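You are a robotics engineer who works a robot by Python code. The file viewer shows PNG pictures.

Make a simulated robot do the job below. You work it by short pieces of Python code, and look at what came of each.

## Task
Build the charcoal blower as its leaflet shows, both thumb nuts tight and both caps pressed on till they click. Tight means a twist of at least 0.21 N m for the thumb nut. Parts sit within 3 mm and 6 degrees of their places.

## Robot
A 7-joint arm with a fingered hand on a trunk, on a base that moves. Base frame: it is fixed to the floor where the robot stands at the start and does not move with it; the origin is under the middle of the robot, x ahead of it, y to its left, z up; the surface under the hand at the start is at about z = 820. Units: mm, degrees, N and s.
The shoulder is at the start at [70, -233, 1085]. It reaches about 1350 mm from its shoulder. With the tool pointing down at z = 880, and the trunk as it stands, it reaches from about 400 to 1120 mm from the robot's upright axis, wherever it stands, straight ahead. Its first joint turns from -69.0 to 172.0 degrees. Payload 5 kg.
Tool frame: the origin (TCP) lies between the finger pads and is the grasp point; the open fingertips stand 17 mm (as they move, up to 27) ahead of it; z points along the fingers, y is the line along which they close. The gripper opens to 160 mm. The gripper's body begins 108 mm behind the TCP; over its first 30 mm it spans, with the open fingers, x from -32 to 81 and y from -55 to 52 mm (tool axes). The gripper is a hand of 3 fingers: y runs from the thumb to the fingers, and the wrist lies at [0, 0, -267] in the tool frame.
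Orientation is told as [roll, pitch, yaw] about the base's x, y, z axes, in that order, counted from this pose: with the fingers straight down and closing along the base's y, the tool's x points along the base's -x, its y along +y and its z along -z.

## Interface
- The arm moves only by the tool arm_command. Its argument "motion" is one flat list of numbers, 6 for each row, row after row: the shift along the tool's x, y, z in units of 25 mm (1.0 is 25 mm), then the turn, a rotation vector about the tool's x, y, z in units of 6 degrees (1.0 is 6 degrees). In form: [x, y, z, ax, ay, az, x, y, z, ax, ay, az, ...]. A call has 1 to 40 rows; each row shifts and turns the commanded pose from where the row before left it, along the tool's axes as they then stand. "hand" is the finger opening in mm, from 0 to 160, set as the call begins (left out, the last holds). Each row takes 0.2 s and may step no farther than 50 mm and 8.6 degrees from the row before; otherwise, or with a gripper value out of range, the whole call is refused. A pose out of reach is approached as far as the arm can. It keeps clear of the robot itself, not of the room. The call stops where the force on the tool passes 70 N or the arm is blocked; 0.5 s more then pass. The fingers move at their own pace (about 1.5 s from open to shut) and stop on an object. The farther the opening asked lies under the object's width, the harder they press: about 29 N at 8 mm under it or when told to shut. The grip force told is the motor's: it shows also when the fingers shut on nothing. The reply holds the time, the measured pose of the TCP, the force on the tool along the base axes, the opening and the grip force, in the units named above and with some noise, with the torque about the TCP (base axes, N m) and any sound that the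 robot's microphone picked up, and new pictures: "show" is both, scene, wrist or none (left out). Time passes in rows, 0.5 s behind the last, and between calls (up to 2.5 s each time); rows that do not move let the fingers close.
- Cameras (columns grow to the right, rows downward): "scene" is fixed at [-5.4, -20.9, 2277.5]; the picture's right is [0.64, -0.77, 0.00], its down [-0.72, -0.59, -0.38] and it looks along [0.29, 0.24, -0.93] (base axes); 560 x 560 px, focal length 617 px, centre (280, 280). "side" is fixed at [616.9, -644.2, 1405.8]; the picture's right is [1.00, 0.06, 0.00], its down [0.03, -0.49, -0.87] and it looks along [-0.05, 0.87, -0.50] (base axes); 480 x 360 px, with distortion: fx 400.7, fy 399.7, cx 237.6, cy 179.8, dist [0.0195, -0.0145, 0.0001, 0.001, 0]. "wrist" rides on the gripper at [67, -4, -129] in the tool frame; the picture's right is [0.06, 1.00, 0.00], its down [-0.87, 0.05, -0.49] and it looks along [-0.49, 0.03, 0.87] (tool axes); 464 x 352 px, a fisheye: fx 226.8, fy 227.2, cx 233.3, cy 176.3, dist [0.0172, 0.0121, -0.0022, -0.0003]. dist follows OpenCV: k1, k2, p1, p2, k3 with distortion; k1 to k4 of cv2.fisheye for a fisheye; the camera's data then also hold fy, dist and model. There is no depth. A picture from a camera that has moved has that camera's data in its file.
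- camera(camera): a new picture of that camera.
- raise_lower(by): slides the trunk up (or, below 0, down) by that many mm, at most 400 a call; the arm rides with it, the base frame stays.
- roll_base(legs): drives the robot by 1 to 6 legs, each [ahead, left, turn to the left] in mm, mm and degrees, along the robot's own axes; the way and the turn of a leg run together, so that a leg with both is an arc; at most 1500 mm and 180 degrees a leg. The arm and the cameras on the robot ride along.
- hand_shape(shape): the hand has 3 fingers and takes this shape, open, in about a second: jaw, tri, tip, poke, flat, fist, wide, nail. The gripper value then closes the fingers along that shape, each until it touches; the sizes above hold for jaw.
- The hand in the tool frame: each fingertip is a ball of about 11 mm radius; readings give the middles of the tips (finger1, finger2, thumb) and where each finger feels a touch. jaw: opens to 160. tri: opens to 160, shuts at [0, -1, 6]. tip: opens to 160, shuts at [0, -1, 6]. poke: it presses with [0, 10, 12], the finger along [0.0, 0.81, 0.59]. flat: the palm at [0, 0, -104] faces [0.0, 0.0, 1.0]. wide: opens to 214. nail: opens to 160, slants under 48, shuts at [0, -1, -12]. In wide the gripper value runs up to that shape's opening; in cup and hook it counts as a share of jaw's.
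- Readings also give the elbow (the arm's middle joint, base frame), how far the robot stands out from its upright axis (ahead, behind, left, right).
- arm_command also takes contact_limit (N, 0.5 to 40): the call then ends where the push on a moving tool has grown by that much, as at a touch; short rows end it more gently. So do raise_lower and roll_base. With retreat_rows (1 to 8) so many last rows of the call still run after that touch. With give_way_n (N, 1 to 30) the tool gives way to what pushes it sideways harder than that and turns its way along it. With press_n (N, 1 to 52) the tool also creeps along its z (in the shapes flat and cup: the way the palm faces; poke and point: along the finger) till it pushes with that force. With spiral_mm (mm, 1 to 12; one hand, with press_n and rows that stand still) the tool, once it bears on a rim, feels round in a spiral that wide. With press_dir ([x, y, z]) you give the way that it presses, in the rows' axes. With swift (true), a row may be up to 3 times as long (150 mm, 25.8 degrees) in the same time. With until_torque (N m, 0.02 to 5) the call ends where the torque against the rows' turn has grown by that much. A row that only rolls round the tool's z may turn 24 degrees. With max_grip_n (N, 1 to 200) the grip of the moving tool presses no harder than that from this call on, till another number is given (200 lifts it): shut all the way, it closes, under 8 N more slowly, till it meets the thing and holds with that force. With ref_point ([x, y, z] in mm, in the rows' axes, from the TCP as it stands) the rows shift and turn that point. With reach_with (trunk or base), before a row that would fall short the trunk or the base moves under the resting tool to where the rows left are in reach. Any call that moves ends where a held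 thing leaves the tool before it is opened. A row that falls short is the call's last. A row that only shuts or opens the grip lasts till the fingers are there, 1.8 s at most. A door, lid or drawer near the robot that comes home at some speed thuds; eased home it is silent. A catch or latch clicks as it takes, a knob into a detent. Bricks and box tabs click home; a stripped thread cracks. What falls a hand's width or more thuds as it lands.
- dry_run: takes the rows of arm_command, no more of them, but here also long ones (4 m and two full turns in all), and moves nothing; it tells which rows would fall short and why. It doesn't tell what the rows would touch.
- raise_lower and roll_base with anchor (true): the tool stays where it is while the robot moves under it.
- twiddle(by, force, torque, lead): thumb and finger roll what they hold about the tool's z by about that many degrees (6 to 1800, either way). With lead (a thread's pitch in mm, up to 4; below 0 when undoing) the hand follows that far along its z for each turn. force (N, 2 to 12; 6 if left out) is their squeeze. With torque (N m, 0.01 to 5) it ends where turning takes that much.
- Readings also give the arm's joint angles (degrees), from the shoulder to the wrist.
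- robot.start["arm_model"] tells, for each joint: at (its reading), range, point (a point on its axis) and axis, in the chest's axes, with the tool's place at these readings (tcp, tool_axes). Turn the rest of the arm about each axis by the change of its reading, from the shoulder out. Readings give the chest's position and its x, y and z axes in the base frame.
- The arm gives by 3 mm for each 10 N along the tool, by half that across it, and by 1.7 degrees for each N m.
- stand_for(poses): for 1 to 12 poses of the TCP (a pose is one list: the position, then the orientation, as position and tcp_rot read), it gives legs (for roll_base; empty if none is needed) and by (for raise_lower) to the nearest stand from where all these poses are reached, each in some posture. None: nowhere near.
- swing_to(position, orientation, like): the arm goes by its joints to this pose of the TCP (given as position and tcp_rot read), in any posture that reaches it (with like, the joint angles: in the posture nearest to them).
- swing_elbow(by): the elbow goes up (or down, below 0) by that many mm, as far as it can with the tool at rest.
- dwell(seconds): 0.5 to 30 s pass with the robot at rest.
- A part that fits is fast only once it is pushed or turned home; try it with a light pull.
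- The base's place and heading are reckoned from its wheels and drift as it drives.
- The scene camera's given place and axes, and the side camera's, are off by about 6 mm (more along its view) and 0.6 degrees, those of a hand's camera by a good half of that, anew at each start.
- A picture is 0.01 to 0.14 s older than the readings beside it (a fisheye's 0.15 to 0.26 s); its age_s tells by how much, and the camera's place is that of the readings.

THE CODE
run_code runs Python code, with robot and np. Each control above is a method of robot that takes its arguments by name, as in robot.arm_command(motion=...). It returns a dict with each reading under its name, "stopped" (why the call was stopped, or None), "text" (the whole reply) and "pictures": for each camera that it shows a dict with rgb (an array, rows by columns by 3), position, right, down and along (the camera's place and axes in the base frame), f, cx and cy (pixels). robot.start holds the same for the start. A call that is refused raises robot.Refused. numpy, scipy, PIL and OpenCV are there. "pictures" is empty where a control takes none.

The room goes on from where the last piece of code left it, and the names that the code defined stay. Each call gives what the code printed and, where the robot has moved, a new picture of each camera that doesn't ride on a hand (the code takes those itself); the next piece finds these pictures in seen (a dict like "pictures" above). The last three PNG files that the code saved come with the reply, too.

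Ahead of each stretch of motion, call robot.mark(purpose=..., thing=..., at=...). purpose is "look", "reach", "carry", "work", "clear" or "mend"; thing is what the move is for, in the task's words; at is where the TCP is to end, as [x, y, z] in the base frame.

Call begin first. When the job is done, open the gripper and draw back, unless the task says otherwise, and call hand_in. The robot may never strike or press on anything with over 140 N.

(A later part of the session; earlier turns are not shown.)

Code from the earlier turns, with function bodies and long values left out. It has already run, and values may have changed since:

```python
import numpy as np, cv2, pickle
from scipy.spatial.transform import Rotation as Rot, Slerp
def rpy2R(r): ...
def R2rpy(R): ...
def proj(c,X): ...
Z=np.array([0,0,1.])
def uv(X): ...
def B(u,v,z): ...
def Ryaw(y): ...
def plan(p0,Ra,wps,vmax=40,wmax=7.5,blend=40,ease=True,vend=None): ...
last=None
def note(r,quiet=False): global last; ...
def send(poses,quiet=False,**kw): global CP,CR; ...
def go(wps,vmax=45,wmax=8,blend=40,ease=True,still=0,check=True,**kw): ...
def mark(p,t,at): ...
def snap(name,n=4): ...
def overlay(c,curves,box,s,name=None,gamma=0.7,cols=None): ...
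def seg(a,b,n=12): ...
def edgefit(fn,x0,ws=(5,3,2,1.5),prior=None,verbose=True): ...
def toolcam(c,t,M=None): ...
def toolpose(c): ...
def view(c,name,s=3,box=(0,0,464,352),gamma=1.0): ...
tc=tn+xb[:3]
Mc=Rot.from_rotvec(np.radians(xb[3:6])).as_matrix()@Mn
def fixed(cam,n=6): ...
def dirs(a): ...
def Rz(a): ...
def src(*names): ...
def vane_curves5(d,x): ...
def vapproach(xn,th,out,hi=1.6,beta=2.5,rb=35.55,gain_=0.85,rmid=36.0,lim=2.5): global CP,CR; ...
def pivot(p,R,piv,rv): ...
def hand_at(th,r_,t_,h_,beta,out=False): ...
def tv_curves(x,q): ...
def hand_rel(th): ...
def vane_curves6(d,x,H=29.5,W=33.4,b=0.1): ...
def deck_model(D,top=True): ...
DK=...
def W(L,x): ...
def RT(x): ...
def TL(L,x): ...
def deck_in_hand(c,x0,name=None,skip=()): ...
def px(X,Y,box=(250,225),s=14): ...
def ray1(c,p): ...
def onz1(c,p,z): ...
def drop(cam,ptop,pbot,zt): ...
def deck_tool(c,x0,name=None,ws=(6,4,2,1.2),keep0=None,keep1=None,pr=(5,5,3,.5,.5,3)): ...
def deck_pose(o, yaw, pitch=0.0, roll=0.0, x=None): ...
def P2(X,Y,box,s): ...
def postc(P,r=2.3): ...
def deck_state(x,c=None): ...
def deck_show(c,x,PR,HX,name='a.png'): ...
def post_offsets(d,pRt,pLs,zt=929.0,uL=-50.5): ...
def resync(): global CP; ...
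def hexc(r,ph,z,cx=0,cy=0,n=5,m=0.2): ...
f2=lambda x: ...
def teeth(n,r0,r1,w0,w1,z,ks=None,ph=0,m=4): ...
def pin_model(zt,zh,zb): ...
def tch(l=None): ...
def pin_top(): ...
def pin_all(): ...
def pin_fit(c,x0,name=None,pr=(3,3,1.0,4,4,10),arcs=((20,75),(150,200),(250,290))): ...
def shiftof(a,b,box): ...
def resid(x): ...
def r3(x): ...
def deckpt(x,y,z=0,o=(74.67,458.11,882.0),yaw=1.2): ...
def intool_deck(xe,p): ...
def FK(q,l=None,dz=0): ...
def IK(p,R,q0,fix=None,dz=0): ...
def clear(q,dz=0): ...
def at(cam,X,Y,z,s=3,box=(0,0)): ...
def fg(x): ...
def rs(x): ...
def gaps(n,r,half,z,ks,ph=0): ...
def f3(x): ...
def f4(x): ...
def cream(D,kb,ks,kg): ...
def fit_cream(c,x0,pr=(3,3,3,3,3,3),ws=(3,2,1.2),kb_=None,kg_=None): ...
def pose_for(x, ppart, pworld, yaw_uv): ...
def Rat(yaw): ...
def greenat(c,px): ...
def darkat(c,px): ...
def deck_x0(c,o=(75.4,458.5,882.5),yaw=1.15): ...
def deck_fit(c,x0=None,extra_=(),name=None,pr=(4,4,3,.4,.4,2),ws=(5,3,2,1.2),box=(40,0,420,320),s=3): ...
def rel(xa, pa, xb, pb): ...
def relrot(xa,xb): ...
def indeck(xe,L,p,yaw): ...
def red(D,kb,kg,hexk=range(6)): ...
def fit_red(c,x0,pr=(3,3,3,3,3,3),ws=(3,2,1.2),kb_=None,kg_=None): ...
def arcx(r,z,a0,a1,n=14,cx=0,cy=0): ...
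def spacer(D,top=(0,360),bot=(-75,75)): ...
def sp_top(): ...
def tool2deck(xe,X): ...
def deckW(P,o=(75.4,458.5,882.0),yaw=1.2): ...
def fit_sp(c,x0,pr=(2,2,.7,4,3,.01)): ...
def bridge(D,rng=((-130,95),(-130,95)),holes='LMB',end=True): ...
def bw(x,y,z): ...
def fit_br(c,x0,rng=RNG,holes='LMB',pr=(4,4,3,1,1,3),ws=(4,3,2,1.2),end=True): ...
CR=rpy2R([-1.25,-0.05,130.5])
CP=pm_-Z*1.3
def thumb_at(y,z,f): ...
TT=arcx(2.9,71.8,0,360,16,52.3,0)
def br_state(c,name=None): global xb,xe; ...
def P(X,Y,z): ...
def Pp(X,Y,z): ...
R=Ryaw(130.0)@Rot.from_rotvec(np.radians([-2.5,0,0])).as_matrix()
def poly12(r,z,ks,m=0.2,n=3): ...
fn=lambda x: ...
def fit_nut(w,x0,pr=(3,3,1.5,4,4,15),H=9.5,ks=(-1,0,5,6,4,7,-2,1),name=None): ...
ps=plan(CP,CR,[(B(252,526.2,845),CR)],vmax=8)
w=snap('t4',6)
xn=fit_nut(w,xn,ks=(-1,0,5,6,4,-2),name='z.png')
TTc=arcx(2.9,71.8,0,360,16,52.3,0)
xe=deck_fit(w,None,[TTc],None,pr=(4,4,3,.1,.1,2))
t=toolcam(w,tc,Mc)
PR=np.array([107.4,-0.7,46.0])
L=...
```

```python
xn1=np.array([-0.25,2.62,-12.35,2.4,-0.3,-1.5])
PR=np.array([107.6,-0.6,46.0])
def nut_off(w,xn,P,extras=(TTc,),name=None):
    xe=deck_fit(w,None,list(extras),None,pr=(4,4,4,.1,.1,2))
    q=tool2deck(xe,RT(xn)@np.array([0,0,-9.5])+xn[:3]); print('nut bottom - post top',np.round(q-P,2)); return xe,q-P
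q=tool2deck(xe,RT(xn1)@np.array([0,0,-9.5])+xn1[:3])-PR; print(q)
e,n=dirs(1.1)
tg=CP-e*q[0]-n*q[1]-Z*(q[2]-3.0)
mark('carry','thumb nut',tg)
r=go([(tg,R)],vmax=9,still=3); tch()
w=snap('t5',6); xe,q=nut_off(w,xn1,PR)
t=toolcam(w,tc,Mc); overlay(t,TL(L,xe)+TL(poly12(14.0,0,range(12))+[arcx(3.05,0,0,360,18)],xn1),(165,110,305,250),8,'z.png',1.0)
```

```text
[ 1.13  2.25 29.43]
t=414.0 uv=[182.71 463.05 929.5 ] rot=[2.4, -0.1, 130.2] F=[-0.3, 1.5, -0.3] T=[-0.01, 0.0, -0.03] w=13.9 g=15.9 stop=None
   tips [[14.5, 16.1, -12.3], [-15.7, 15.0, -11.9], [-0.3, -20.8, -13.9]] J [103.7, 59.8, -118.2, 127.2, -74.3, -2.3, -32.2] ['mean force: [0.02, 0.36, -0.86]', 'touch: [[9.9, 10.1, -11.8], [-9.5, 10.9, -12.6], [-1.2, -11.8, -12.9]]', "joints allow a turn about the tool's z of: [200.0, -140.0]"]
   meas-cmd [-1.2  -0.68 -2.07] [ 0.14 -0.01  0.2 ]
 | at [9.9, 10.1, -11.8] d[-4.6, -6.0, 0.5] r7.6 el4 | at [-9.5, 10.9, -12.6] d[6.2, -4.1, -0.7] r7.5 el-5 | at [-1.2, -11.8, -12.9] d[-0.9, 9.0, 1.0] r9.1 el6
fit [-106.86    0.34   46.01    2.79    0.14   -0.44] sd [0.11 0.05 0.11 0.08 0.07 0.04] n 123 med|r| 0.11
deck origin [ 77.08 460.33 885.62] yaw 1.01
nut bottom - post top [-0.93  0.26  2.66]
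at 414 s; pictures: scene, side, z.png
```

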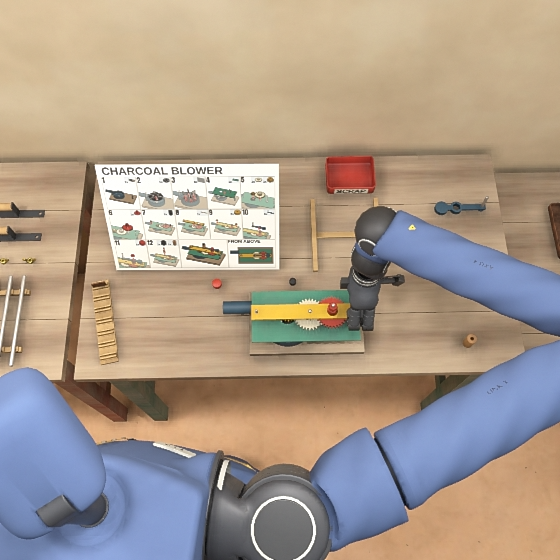

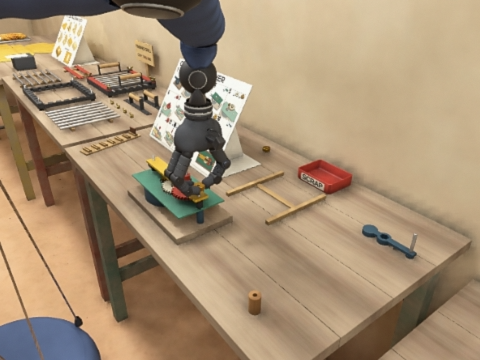

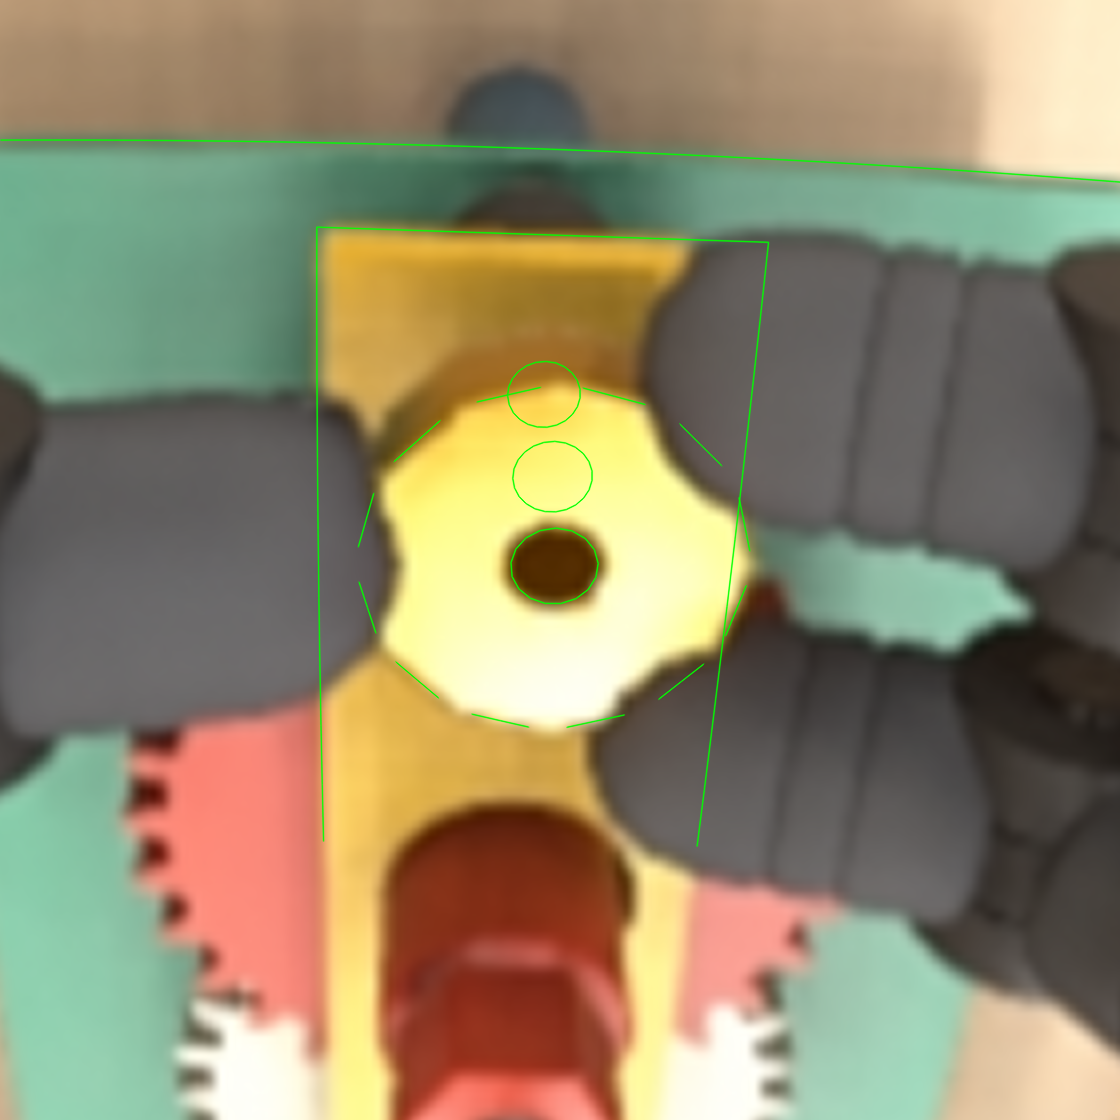

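```python
p1=CP+e*0.55-n*0.2-Z*0.8; tg=p1-Z*19
mark('carry','thumb nut',p1-Z*12)
ps=[(p1,R)]*2+plan(p1,R,[(tg,R)],vmax=1.5,ease=False)
r=send(ps,contact_limit=3); 
if r['stopped']: 
    resync()
tch(); print(r['text'][-400:])
w=snap('t6',6); xe,q=nut_off(w,xn1,PR)
t=toolcam(w,tc,Mc); overlay(t,TL(L,xe)+TL(poly12(14.0,0,range(12))+[arcx(3.05,0,0,360,18)],xn1),(165,110,305,250),8,'z.png',1.0)
```

```text
t=416.6 uv=[183.42 461.56 917.4 ] rot=[2.4, 0.0, 130.1] F=[-1.1, 2.5, -1.6] T=[0.02, -0.05, 0.01] w=13.6 g=15.8 stop=stopped in row 10: the force on the tool changed by as much as was asked; the commanded pose now lies on the row's line, as far along as the tool got
   tips [[14.5, 16.1, -12.3], [-15.7, 15.0, -11.9], [0.1, -20.9, -12.6]] J [102.6, 59.7, -118.3, 126.9, -73.7, -3.4, -32.4] ['touch: [[10.4, 9.7, -11.8], [-9.6, 10.4, -11.7], [-0.9, -11.4, -11.9]]', "joints allow a turn about the tool's z of: [200.0, -140.0]", "stopped in row 10: the force on the tool changed by as much as was asked; the commanded pose now lies on the row's line, as far along as the tool got"]
   meas-cmd [-1.04 -1.98  5.63] [ 0.06 -0.08  0.1 ]
 | at [10.4, 9.7, -11.8] d[-4.1, -6.4, 0.5] r7.6 el4 | at [-9.6, 10.4, -11.7] d[6.1, -4.6, 0.2] r7.6 el1 | at [-0.9, -11.4, -11.9] d[-1.0, 9.5, 0.7] r9.6 el4
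el left (down, up): [-755.0, 185.0]
robot x, y, heading: [-185.9, 144.0, 32.8]
stands out: [648.0, 280.0, 280.0, 800.0]
chest position: [-179.3, 142.6, 1364.2]
chest axes: [[0.8409, 0.5412, -0.0037], [-0.5412, 0.8409, 0.0048], [0.0057, -0.0021, 1.0]]
stopped in row 10: the force on the tool changed by as much as was asked; the commanded pose now lies on the row's line, as far along as the tool got
fit [-106.39    0.55   35.      2.61    0.13   -0.34] sd [0.11 0.04 0.09 0.08 0.06 0.04] n 119 med|r| 0.11
deck origin [ 78.1  460.42 883.21] yaw 0.91
nut bottom - post top [-1.44  0.02 -8.33]
at 417 s; pictures: scene, side, z.png
```

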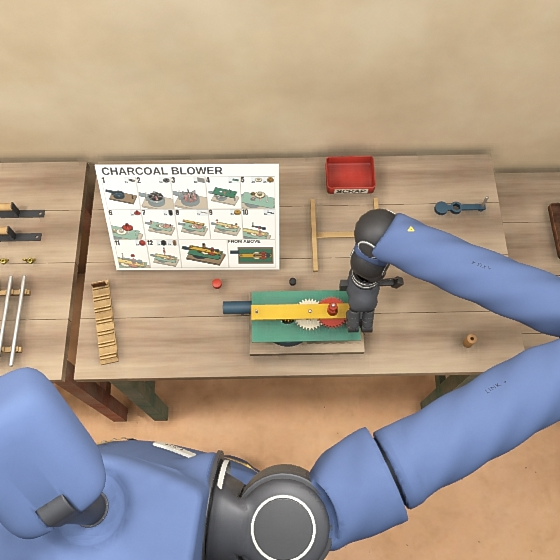

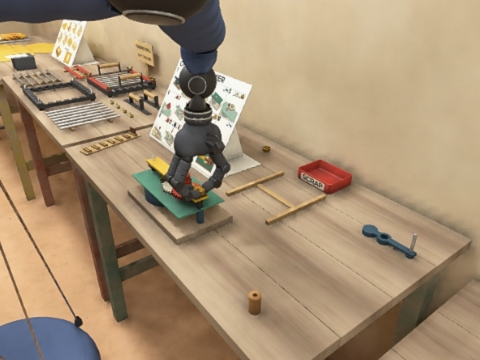

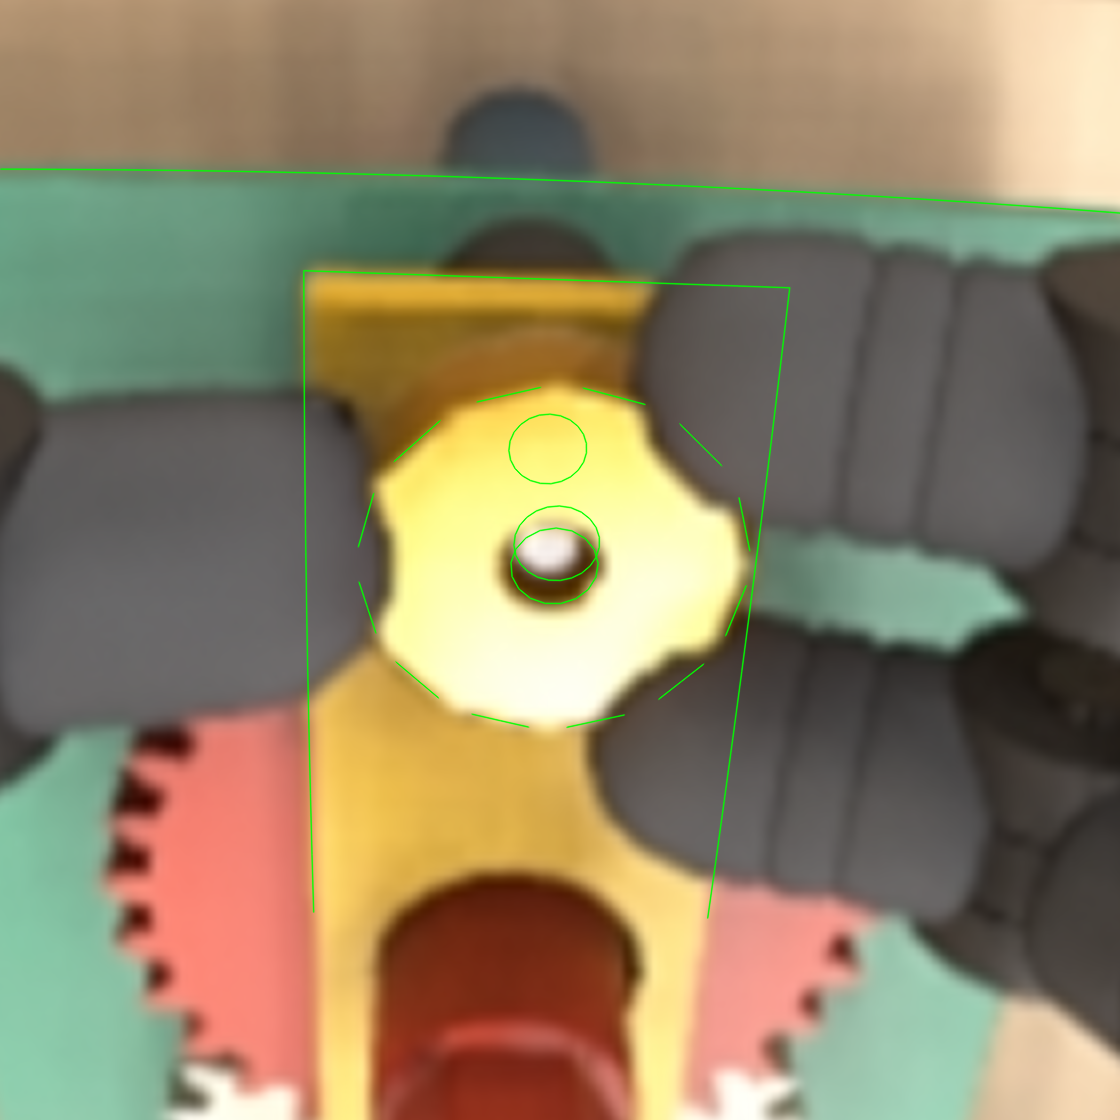

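```python
mark('work','thumb nut',CP-Z*3)
r=send([(CP,CR)]*6,press_n=3); resync(); tch(); print(r['text'][-300:])
w=snap('t7',6); xe,q=nut_off(w,xn1,PR)
t=toolcam(w,tc,Mc); overlay(t,TL(L,xe)+TL(poly12(14.0,0,range(12))+[arcx(3.05,0,0,360,18)],xn1),(165,110,305,250),8,'z.png',1.0)
sd=fixed('side',8); view(sd,'side.png',s=16,box=(165,160,230,225))
```

```text
t=418.0 uv=[183.35 461.62 916.9 ] rot=[2.4, 0.0, 130.1] F=[-0.8, 0.0, 1.8] T=[-0.02, -0.05, -0.02] w=13.8 g=15.8 stop=None
   tips [[14.5, 16.1, -12.3], [-15.7, 15.0, -11.9], [0.1, -20.9, -12.6]] J [102.4, 59.7, -118.3, 126.8, -73.7, -3.5, -32.5] ['mean force: [-2.91, 1.16, 2.19]', 'touch: [[9.6, 10.1, -12.2], [-9.7, 9.9, -12.4], [-0.7, -11.7, -13.2]]', "joints allow a turn about the tool's z of: [200.0, -140.0]"]
   meas-cmd [-1.12 -1.92 -1.25] [ 0.06 -0.08  0.1 ]
 | at [9.6, 10.1, -12.2] d[-4.9, -6.0, 0.1] r7.7 el1 | at [-9.7, 9.9, -12.4] d[6.0, -5.1, -0.5] r7.9 el-4 | at [-0.7, -11.7, -13.2] d[-0.8, 9.2, -0.6] r9.3 el-4
n about the tool's z of: [200.0, -140.0]
trunk travel left (down, up): [-755.0, 185.0]
robot x, y, heading: [-185.9, 144.0, 32.8]
stands out: [648.0, 280.0, 280.0, 799.0]
chest position: [-178.7, 142.9, 1364.7]
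chest axes: [[0.8408, 0.5413, -0.0033], [-0.5413, 0.8408, 0.0045], [0.0052, -0.002, 1.0]]
fit [-107.7     0.61   34.82    2.53   -0.01   -0.43] sd [0.13 0.06 0.09 0.09 0.06 0.05] n 106 med|r| 0.06
deck origin [ 76.8  460.35 882.93] yaw 1.00
nut bottom - post top [-0.22 -0.16 -8.25]
at 418 s; pictures: scene, side, z.png, side.png
```

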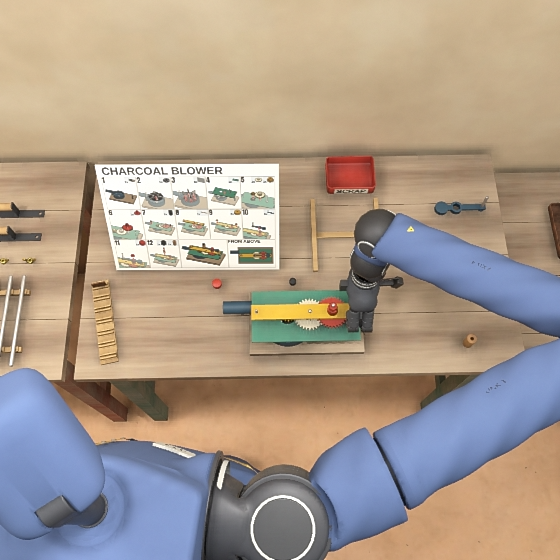

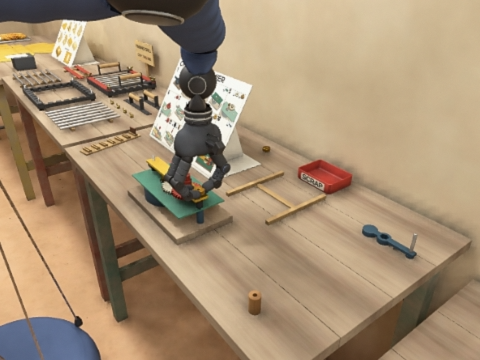

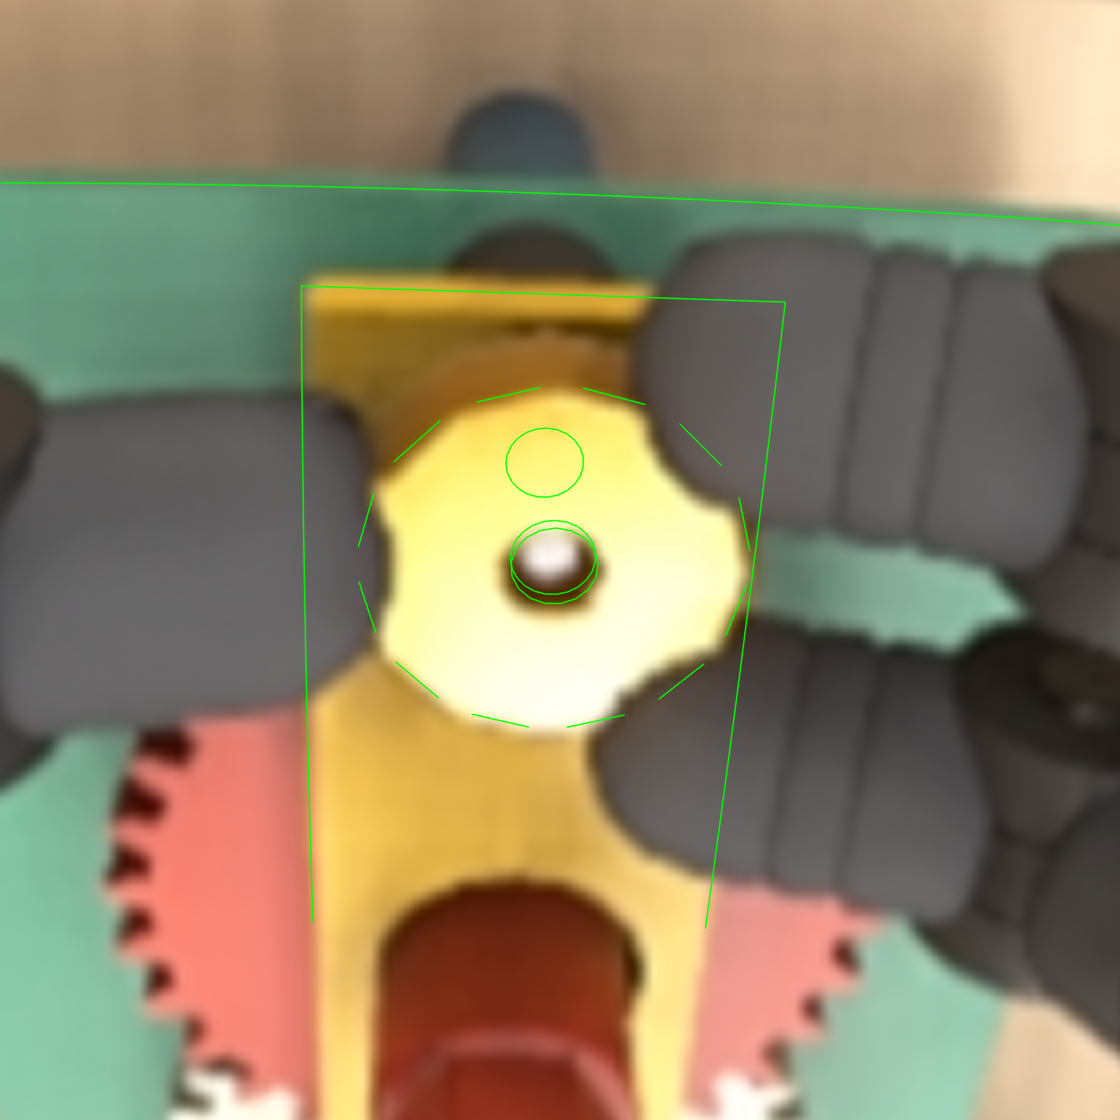

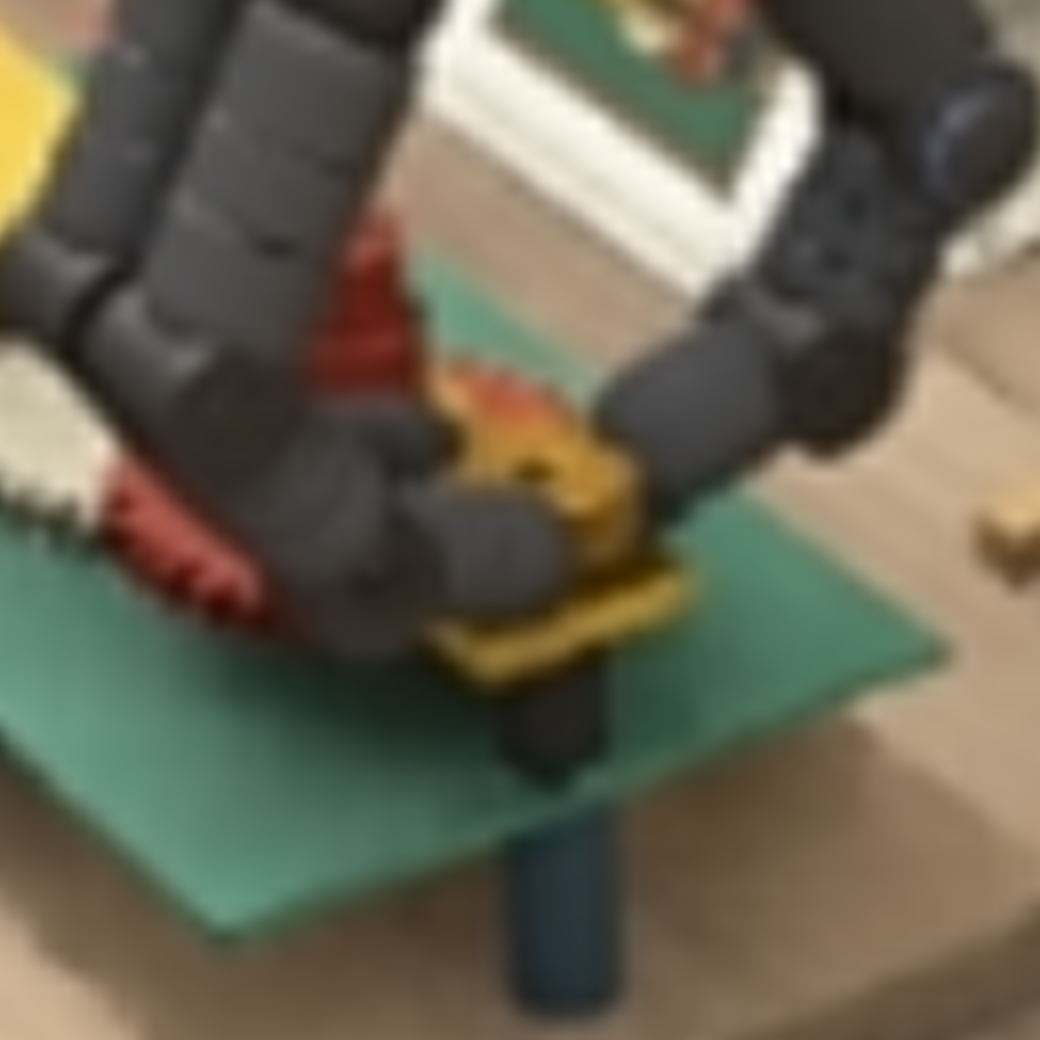

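```python
mark('work','thumb nut',CP-Z*2)
r=robot.twiddle(by=360,force=7,torque=0.28,lead=1.5); note(r); print(r['text'])
p,Rm=toolpose(robot.camera(camera='wrist')['pictures']['wrist']); print(uv(p),R2rpy(Rm))
w=snap('t8',6); xe,q=nut_off(w,xn1,PR)
t=toolcam(w,tc,Mc); overlay(t,TL(L,xe),(165,110,305,250),8,'z.png',1.0)
sd=fixed('side',8); view(sd,'side.png',s=16,box=(165,160,230,225))
```

```text
t=443.2 uv=[186.92 459.98 921.3 ] rot=[2.4, 1.5, 71.7] F=[-0.5, -2.6, -0.2] T=[0.09, 0.02, 0.19] w=21.5 g=0.0 stop=the twist at the wrist rose to the torque asked for
   tips [[15.4, 14.2, -13.0], [-14.2, 23.7, -10.6], [-0.9, -24.2, -13.4]] J [99.5, 61.8, -113.0, 126.9, -76.2, -2.6, 24.7] ['mean force: [-0.46, -3.59, 0.67]', 'touch: [-, [-24.7, 51.2, -21.7], -]', 'fingers rolled: 114.0', 'strokes: 4', 'stopped: the twist at the wrist rose to the torque asked for']
t: 443.2
position: [474.0, 147.8, 921.3]
tcp_rot: [2.4, 1.5, 71.7]
contact_force: [-0.5, -2.6, -0.2]
mean force: [-0.46, -3.59, 0.67]
torque: [0.09, 0.02, 0.19]
grip_width: 21.5
grasp_force: 0.0
shape: nail
fingertips: [[15.4, 14.2, -13.0], [-14.2, 23.7, -10.6], [-0.9, -24.2, -13.4]]
touch: [-, [-24.7, 51.2, -21.7], -]
joint angles: [99.5, 61.8, -113.0, 126.9, -76.2, -2.6, 24.7]
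elbow: [506.4, -253.3, 1395.2]
trunk travel left (down, up): [-751.0, 189.0]
robot x, y, heading: [-185.9, 143.9, 32.8]
stands out: [646.0, 280.0, 280.0, 809.0]
chest position: [-179.2, 141.7, 1360.8]
chest axes: [[0.8409, 0.5412, -0.0033], [-0.5412, 0.8409, 0.0052], [0.0056, -0.0026, 1.0]]
fingers rolled: 114.0
strokes: 4
stopped: the twist at the wrist rose to the torque asked for
[187.71 460.05 922.15] [ 2.28  1.77 71.82]
fit [-106.77    4.95   33.31    2.5     0.01   -0.75] sd [2.74 1.68 1.95 0.1  0.1  1.82] n 17 med|r| 0.08
deck origin [ 77.77 456.08 884.62] yaw 1.31
nut bottom - post top [-1.09  3.52 -9.98]
at 443 s; pictures: scene, side, z.png, side.png
```

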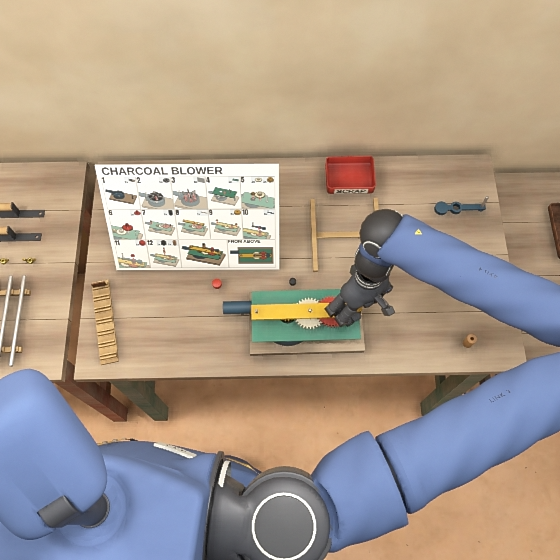

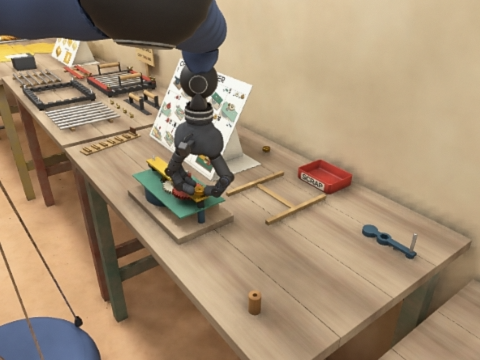

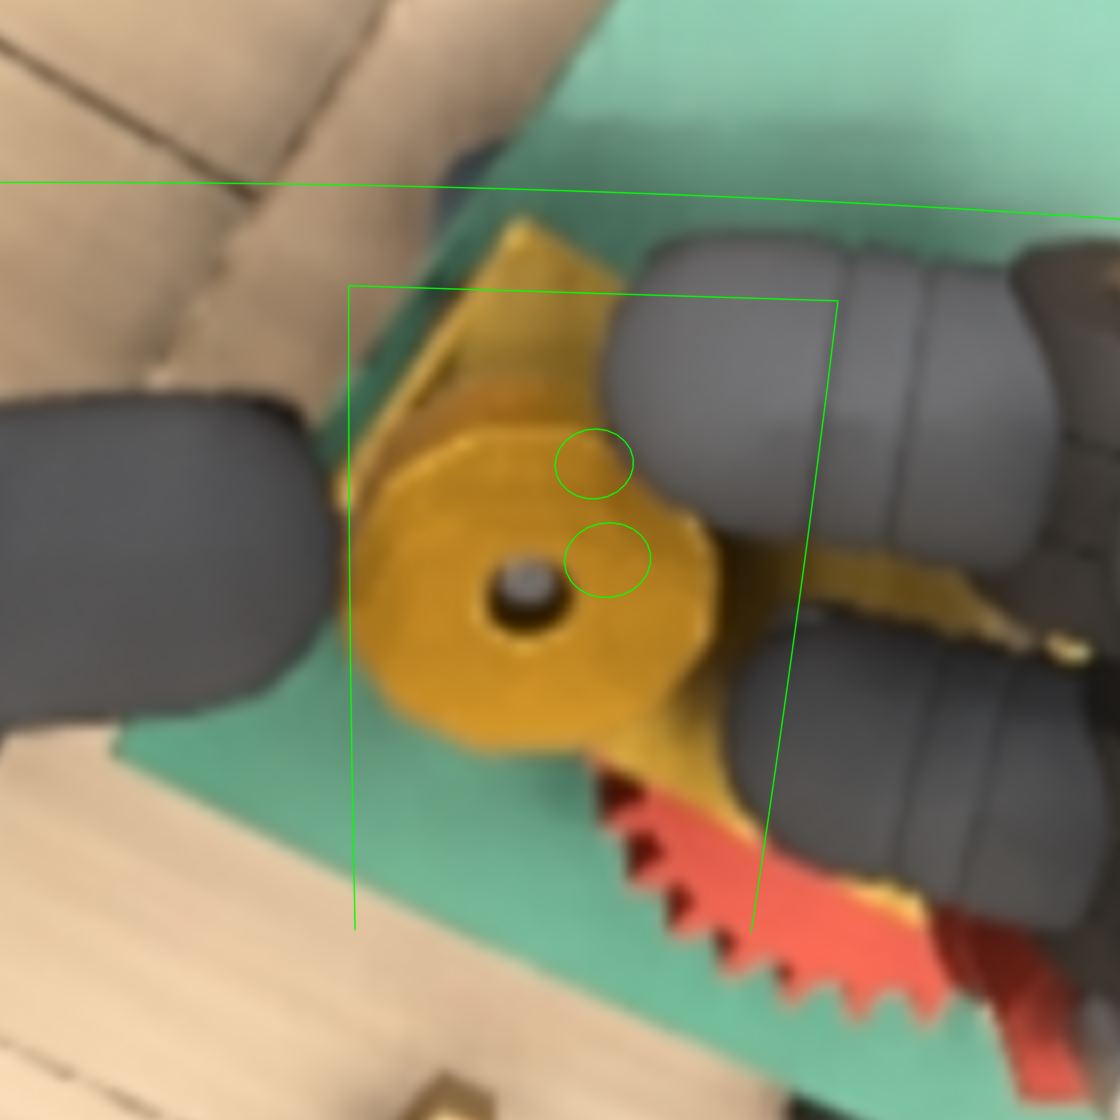

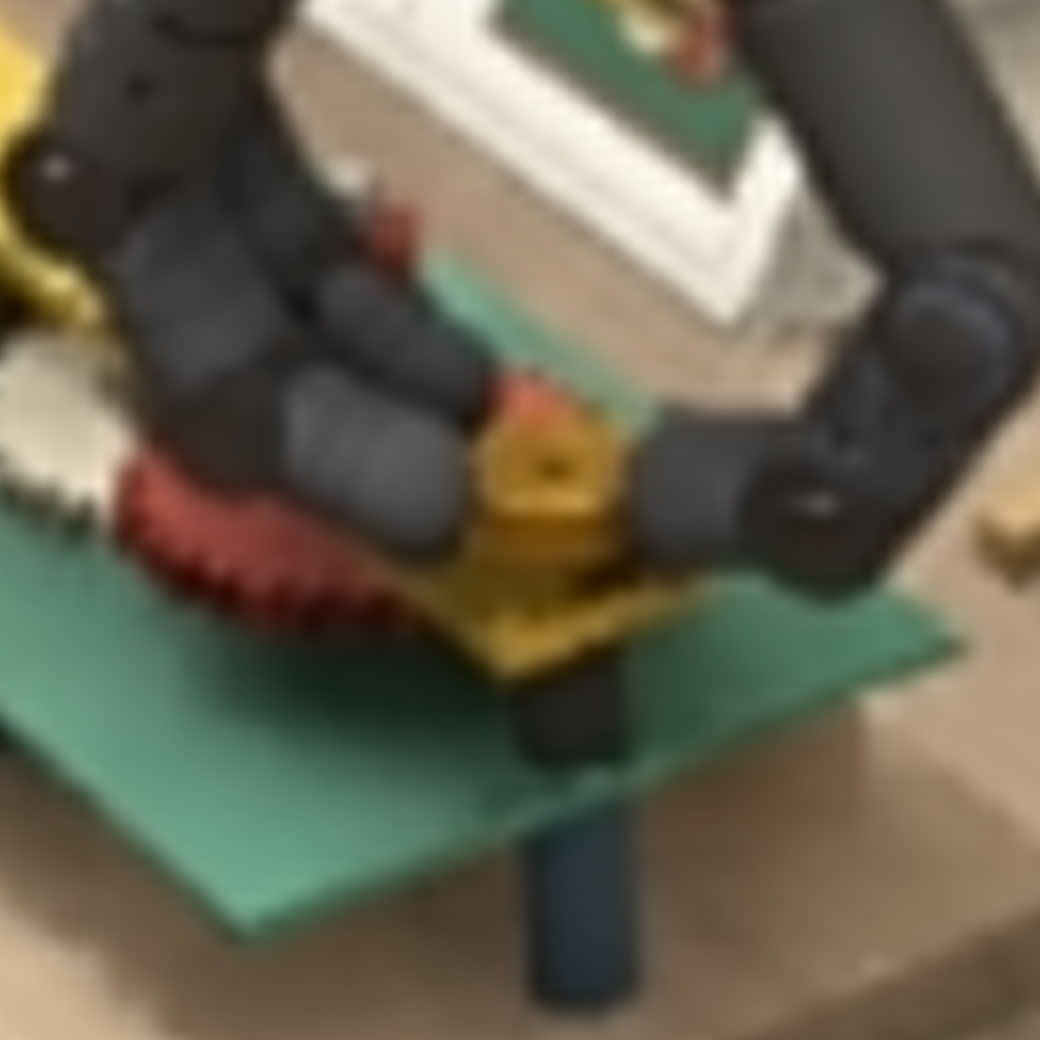

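```python
def sync_all(n=6):
    global CP,CR
    L_=[toolpose(robot.camera(camera='wrist')['pictures']['wrist']) for i in range(n)]
    CP=np.mean([a for a,b in L_]+[np.array(last['position'])],0); CR=Rot.from_matrix([b for a,b in L_]+[rpy2R(last['tcp_rot'])]).mean().as_matrix()
sync_all(); print(uv(CP),R2rpy(CR))
w=snap('t8',8)
xe=deck_fit(w,deck_x0(w,o=(79,459,882.5),yaw=1.0),[],'wr.png',pr=(5,5,3,.1,.1,3),ws=(8,5,3,2,1.2))
xn=fit_nut(w,[-1.5,0,-9,2.4,0,15],pr=(3,3,3,.3,.3,20),ks=(-1,0,3,4,5,6,7,8),name='z.png')
print('nut top in deck',tool2deck(xe,xn[:3]),relrot(xn,xe))
```

```text
[187.6  460.04 922.03] [ 2.3   1.73 71.8 ]
fit [-61.86  91.6   41.92   3.    -0.38 -59.35] sd [0.07 0.09 0.14 0.1  0.08 0.04] n 94 med|r| 0.09
deck origin [ 76.39 461.39 881.97] yaw 1.70
fit [ -2.14   0.29 -10.75   2.4   -0.02  25.72] sd [0.38 0.12 0.7  0.3  0.29 2.38] n 40 med|r| 0.40
nut top in deck [109.99  -2.45  50.73] [ -0.69  -2.36 -85.03]
at 443 s; pictures: wr.png, z.png
```

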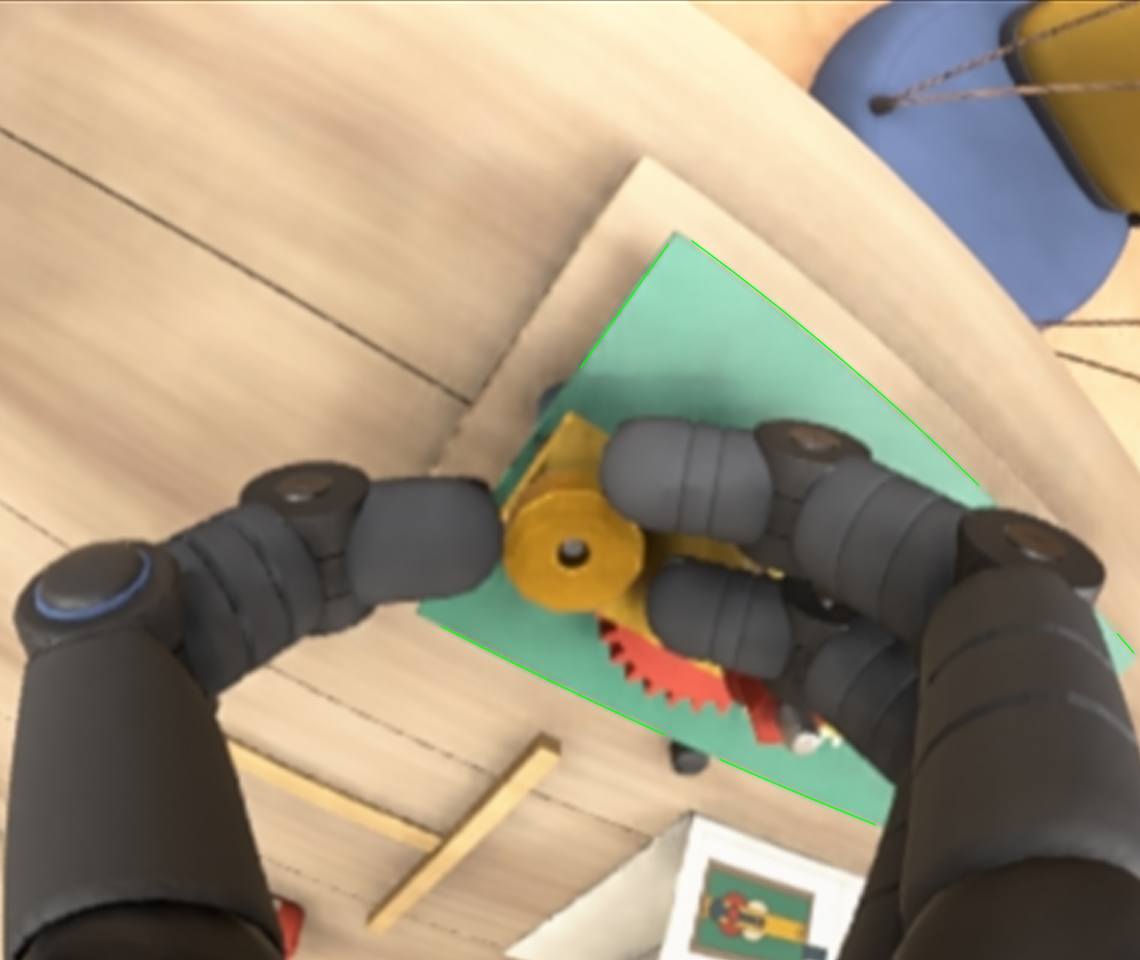

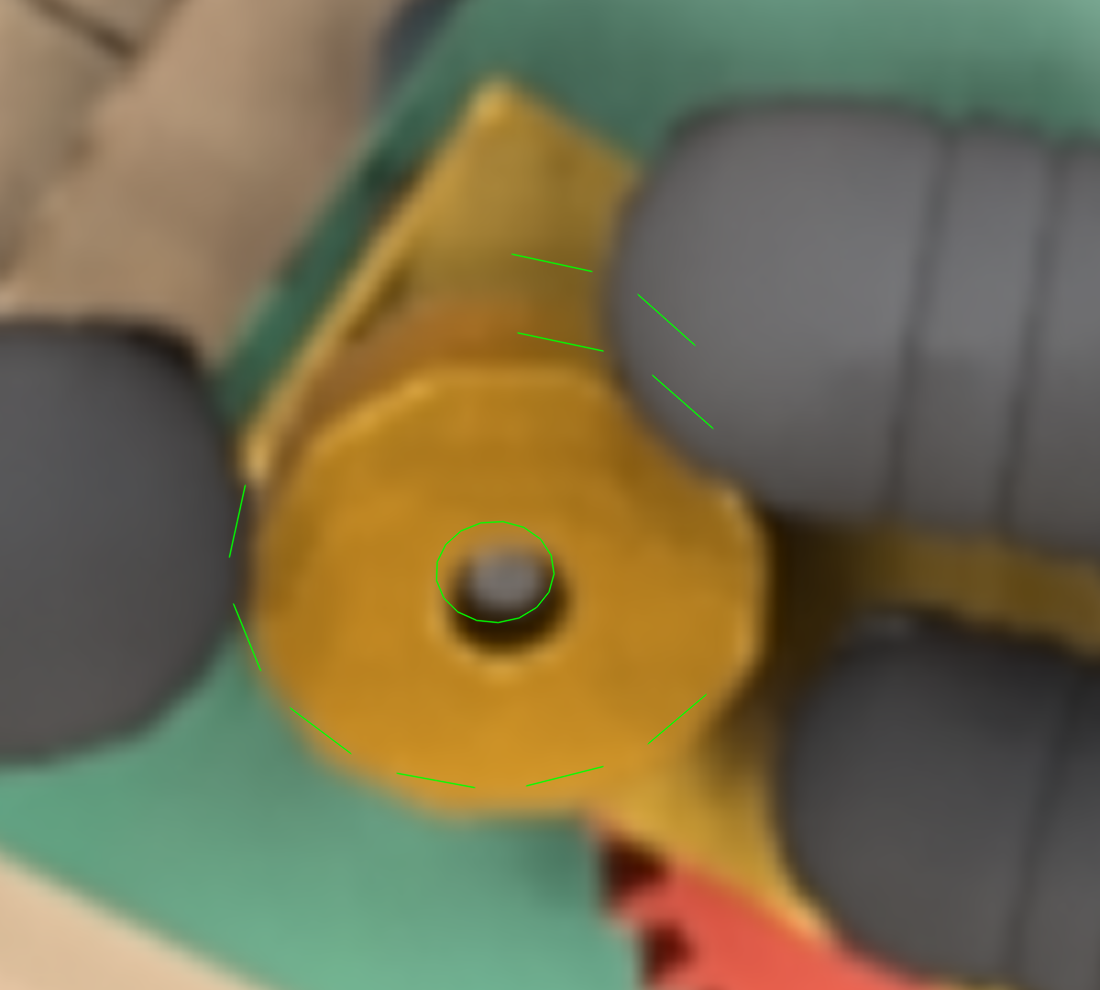

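```python
def ray_t(w,px):
    t=toolcam(w,tc,Mc); a=np.array(t['position']); 
    from scipy.optimize import least_squares
    f=least_squares(lambda q:proj(t,np.array([[q[0],q[1],0.]]))[0]-np.array(px),[0,0]).x
    d=np.array([f[0],f[1],0])-a; return a,d/np.linalg.norm(d)
def axis_h(w,xe,px,P):
    a,d=ray_t(w,px); a=tool2deck(xe,a); d=d@RT(xe)
    s=((P[:2]-a[:2])@d[:2])/(d[:2]@d[:2]); return a+s*d-np.array([P[0],P[1],0])
pz=lambda X,Y,box,s:((X+.5)/s-.5+box[0],(Y+.5)/s-.5+box[1])
print('hole',axis_h(w,xe,pz(506,605,(185,130),11),PR),'post',axis_h(w,xe,pz(506,580,(185,130),11),PR))
xn=fit_nut(w,[-5.5,0.9,-8.5,2.4,0,15],pr=(3,3,3,.3,.3,20),ks=(-1,0,3,4,5,6,7,8),name='z.png')
print('nut top in deck',tool2deck(xe,xn[:3]),relrot(xn,xe))
print('touch point in deck',tool2deck(xe,[-24.7,51.2,-21.7]),'tips',[np.round(tool2deck(xe,q),1) for q in last['fingertips']])
print('TCP in deck',tool2deck(xe,[0,0,0]))
```

```text
hole [ 0.26  0.19 49.1 ] post [ 0.19  0.14 46.41]
fit [-6.08  1.06 -6.91  2.26 -4.46 14.04] sd [0.25 0.06 0.44 0.35 0.64 1.45] n 54 med|r| 0.11
nut top in deck [107.25   0.37  46.8 ] [  1.46   2.19 -73.45]
touch point in deck [54.92 -8.44 63.03] tips [array([107. , -24.5,  54.1]), array([83.7, -4. , 51.2]), array([131.7,   9.1,  52.4])]
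TCP in deck [111.13  -4.64  40.04]
at 443 s; pictures: z.png
```

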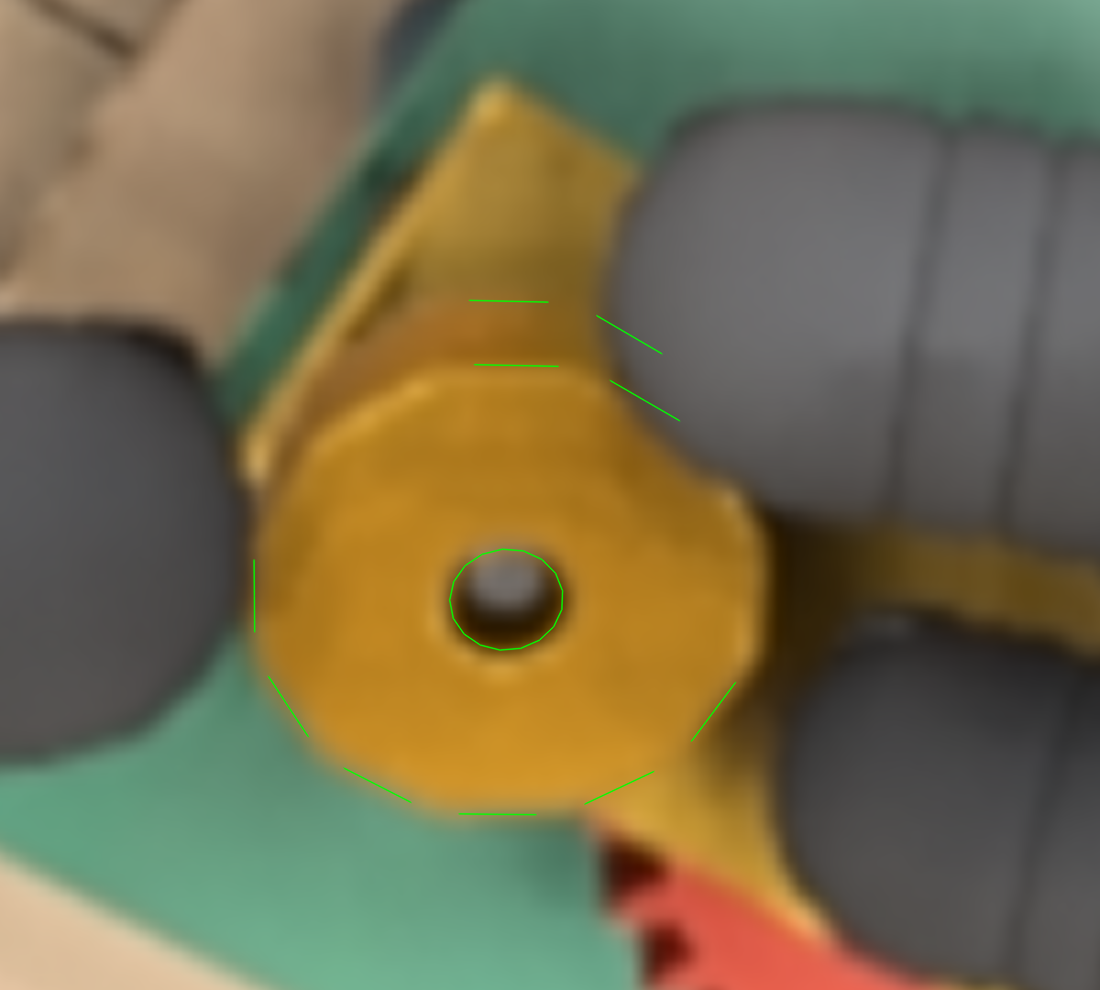

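```python
NC=np.array([-0.2,2.4,0.])   # nut axis in the tool
ax=CP+CR@(RT(xe)@np.array([PR[0],PR[1],32.5])+xe[:3]); print('axis',uv(ax))
dyaw=1.7
def Rd(delta): return Ryaw(129.43+dyaw-delta)
def on_axis(delta,ax): Rm=Rd(delta); return (ax-Rm@NC,Rm)
mark('mend','thumb nut',on_axis(-56,ax)[0])
Ra=Rot.from_rotvec(np.radians(8)*Z).as_matrix()@CR
wps=[(CP,Ra)]
p,Rm=on_axis(25,ax+Z*3); wps.append((p,Rm))
for d in (0,-28,-56): wps.append(on_axis(d,ax))
r=go(wps,vmax=3,wmax=8.3,blend=1,still=3,hand=32,max_grip_n=10); tch()
w=snap('t9',6)
xe=deck_fit(w,deck_x0(w,o=(76.4,461.4,882),yaw=1.7),[],'wr.png',pr=(5,5,3,.1,.1,3),ws=(8,5,3,2,1.2))
print('axis in tool',RT(xe)@np.array([PR[0],PR[1],44])+xe[:3],'TCP in deck',tool2deck(xe,[0,0,0]))
view(w,'z.png',s=11,box=(185,130,285,220))
```

```text
axis [183.96 463.97 914.49]
t=447.1 uv=[179.52 465.94 915.2 ] rot=[0.1, 0.1, -173.1] F=[0.0, 0.5, -0.5] T=[0.0, -0.01, 0.03] w=32.3 g=0.0 stop=None
   tips [[14.5, 26.1, -11.4], [-15.1, 27.1, -11.5], [-0.3, -29.2, -13.4]] J [104.5, 59.5, -120.8, 128.1, -71.4, -5.7, -88.3] ['mean force: [0.09, 0.1, -0.01]', "joints allow a turn about the tool's z of: [260.0, -80.0]"]
   meas-cmd [-2.52  0.51  0.71] [-0.09 -0.11 -0.23]
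no touch
fit [-60.12 -84.15  32.43   0.03  -0.11  55.8 ] sd [0.06 0.1  0.15 0.11 0.12 0.04] n 101 med|r| 0.10
deck origin [ 78.78 459.58 882.06] yaw 1.90
axis in tool [ -0.08   5.24 -11.36] TCP in deck [103.33   2.41  32.63]
at 447 s; pictures: scene, side, wr.png, z.png
```

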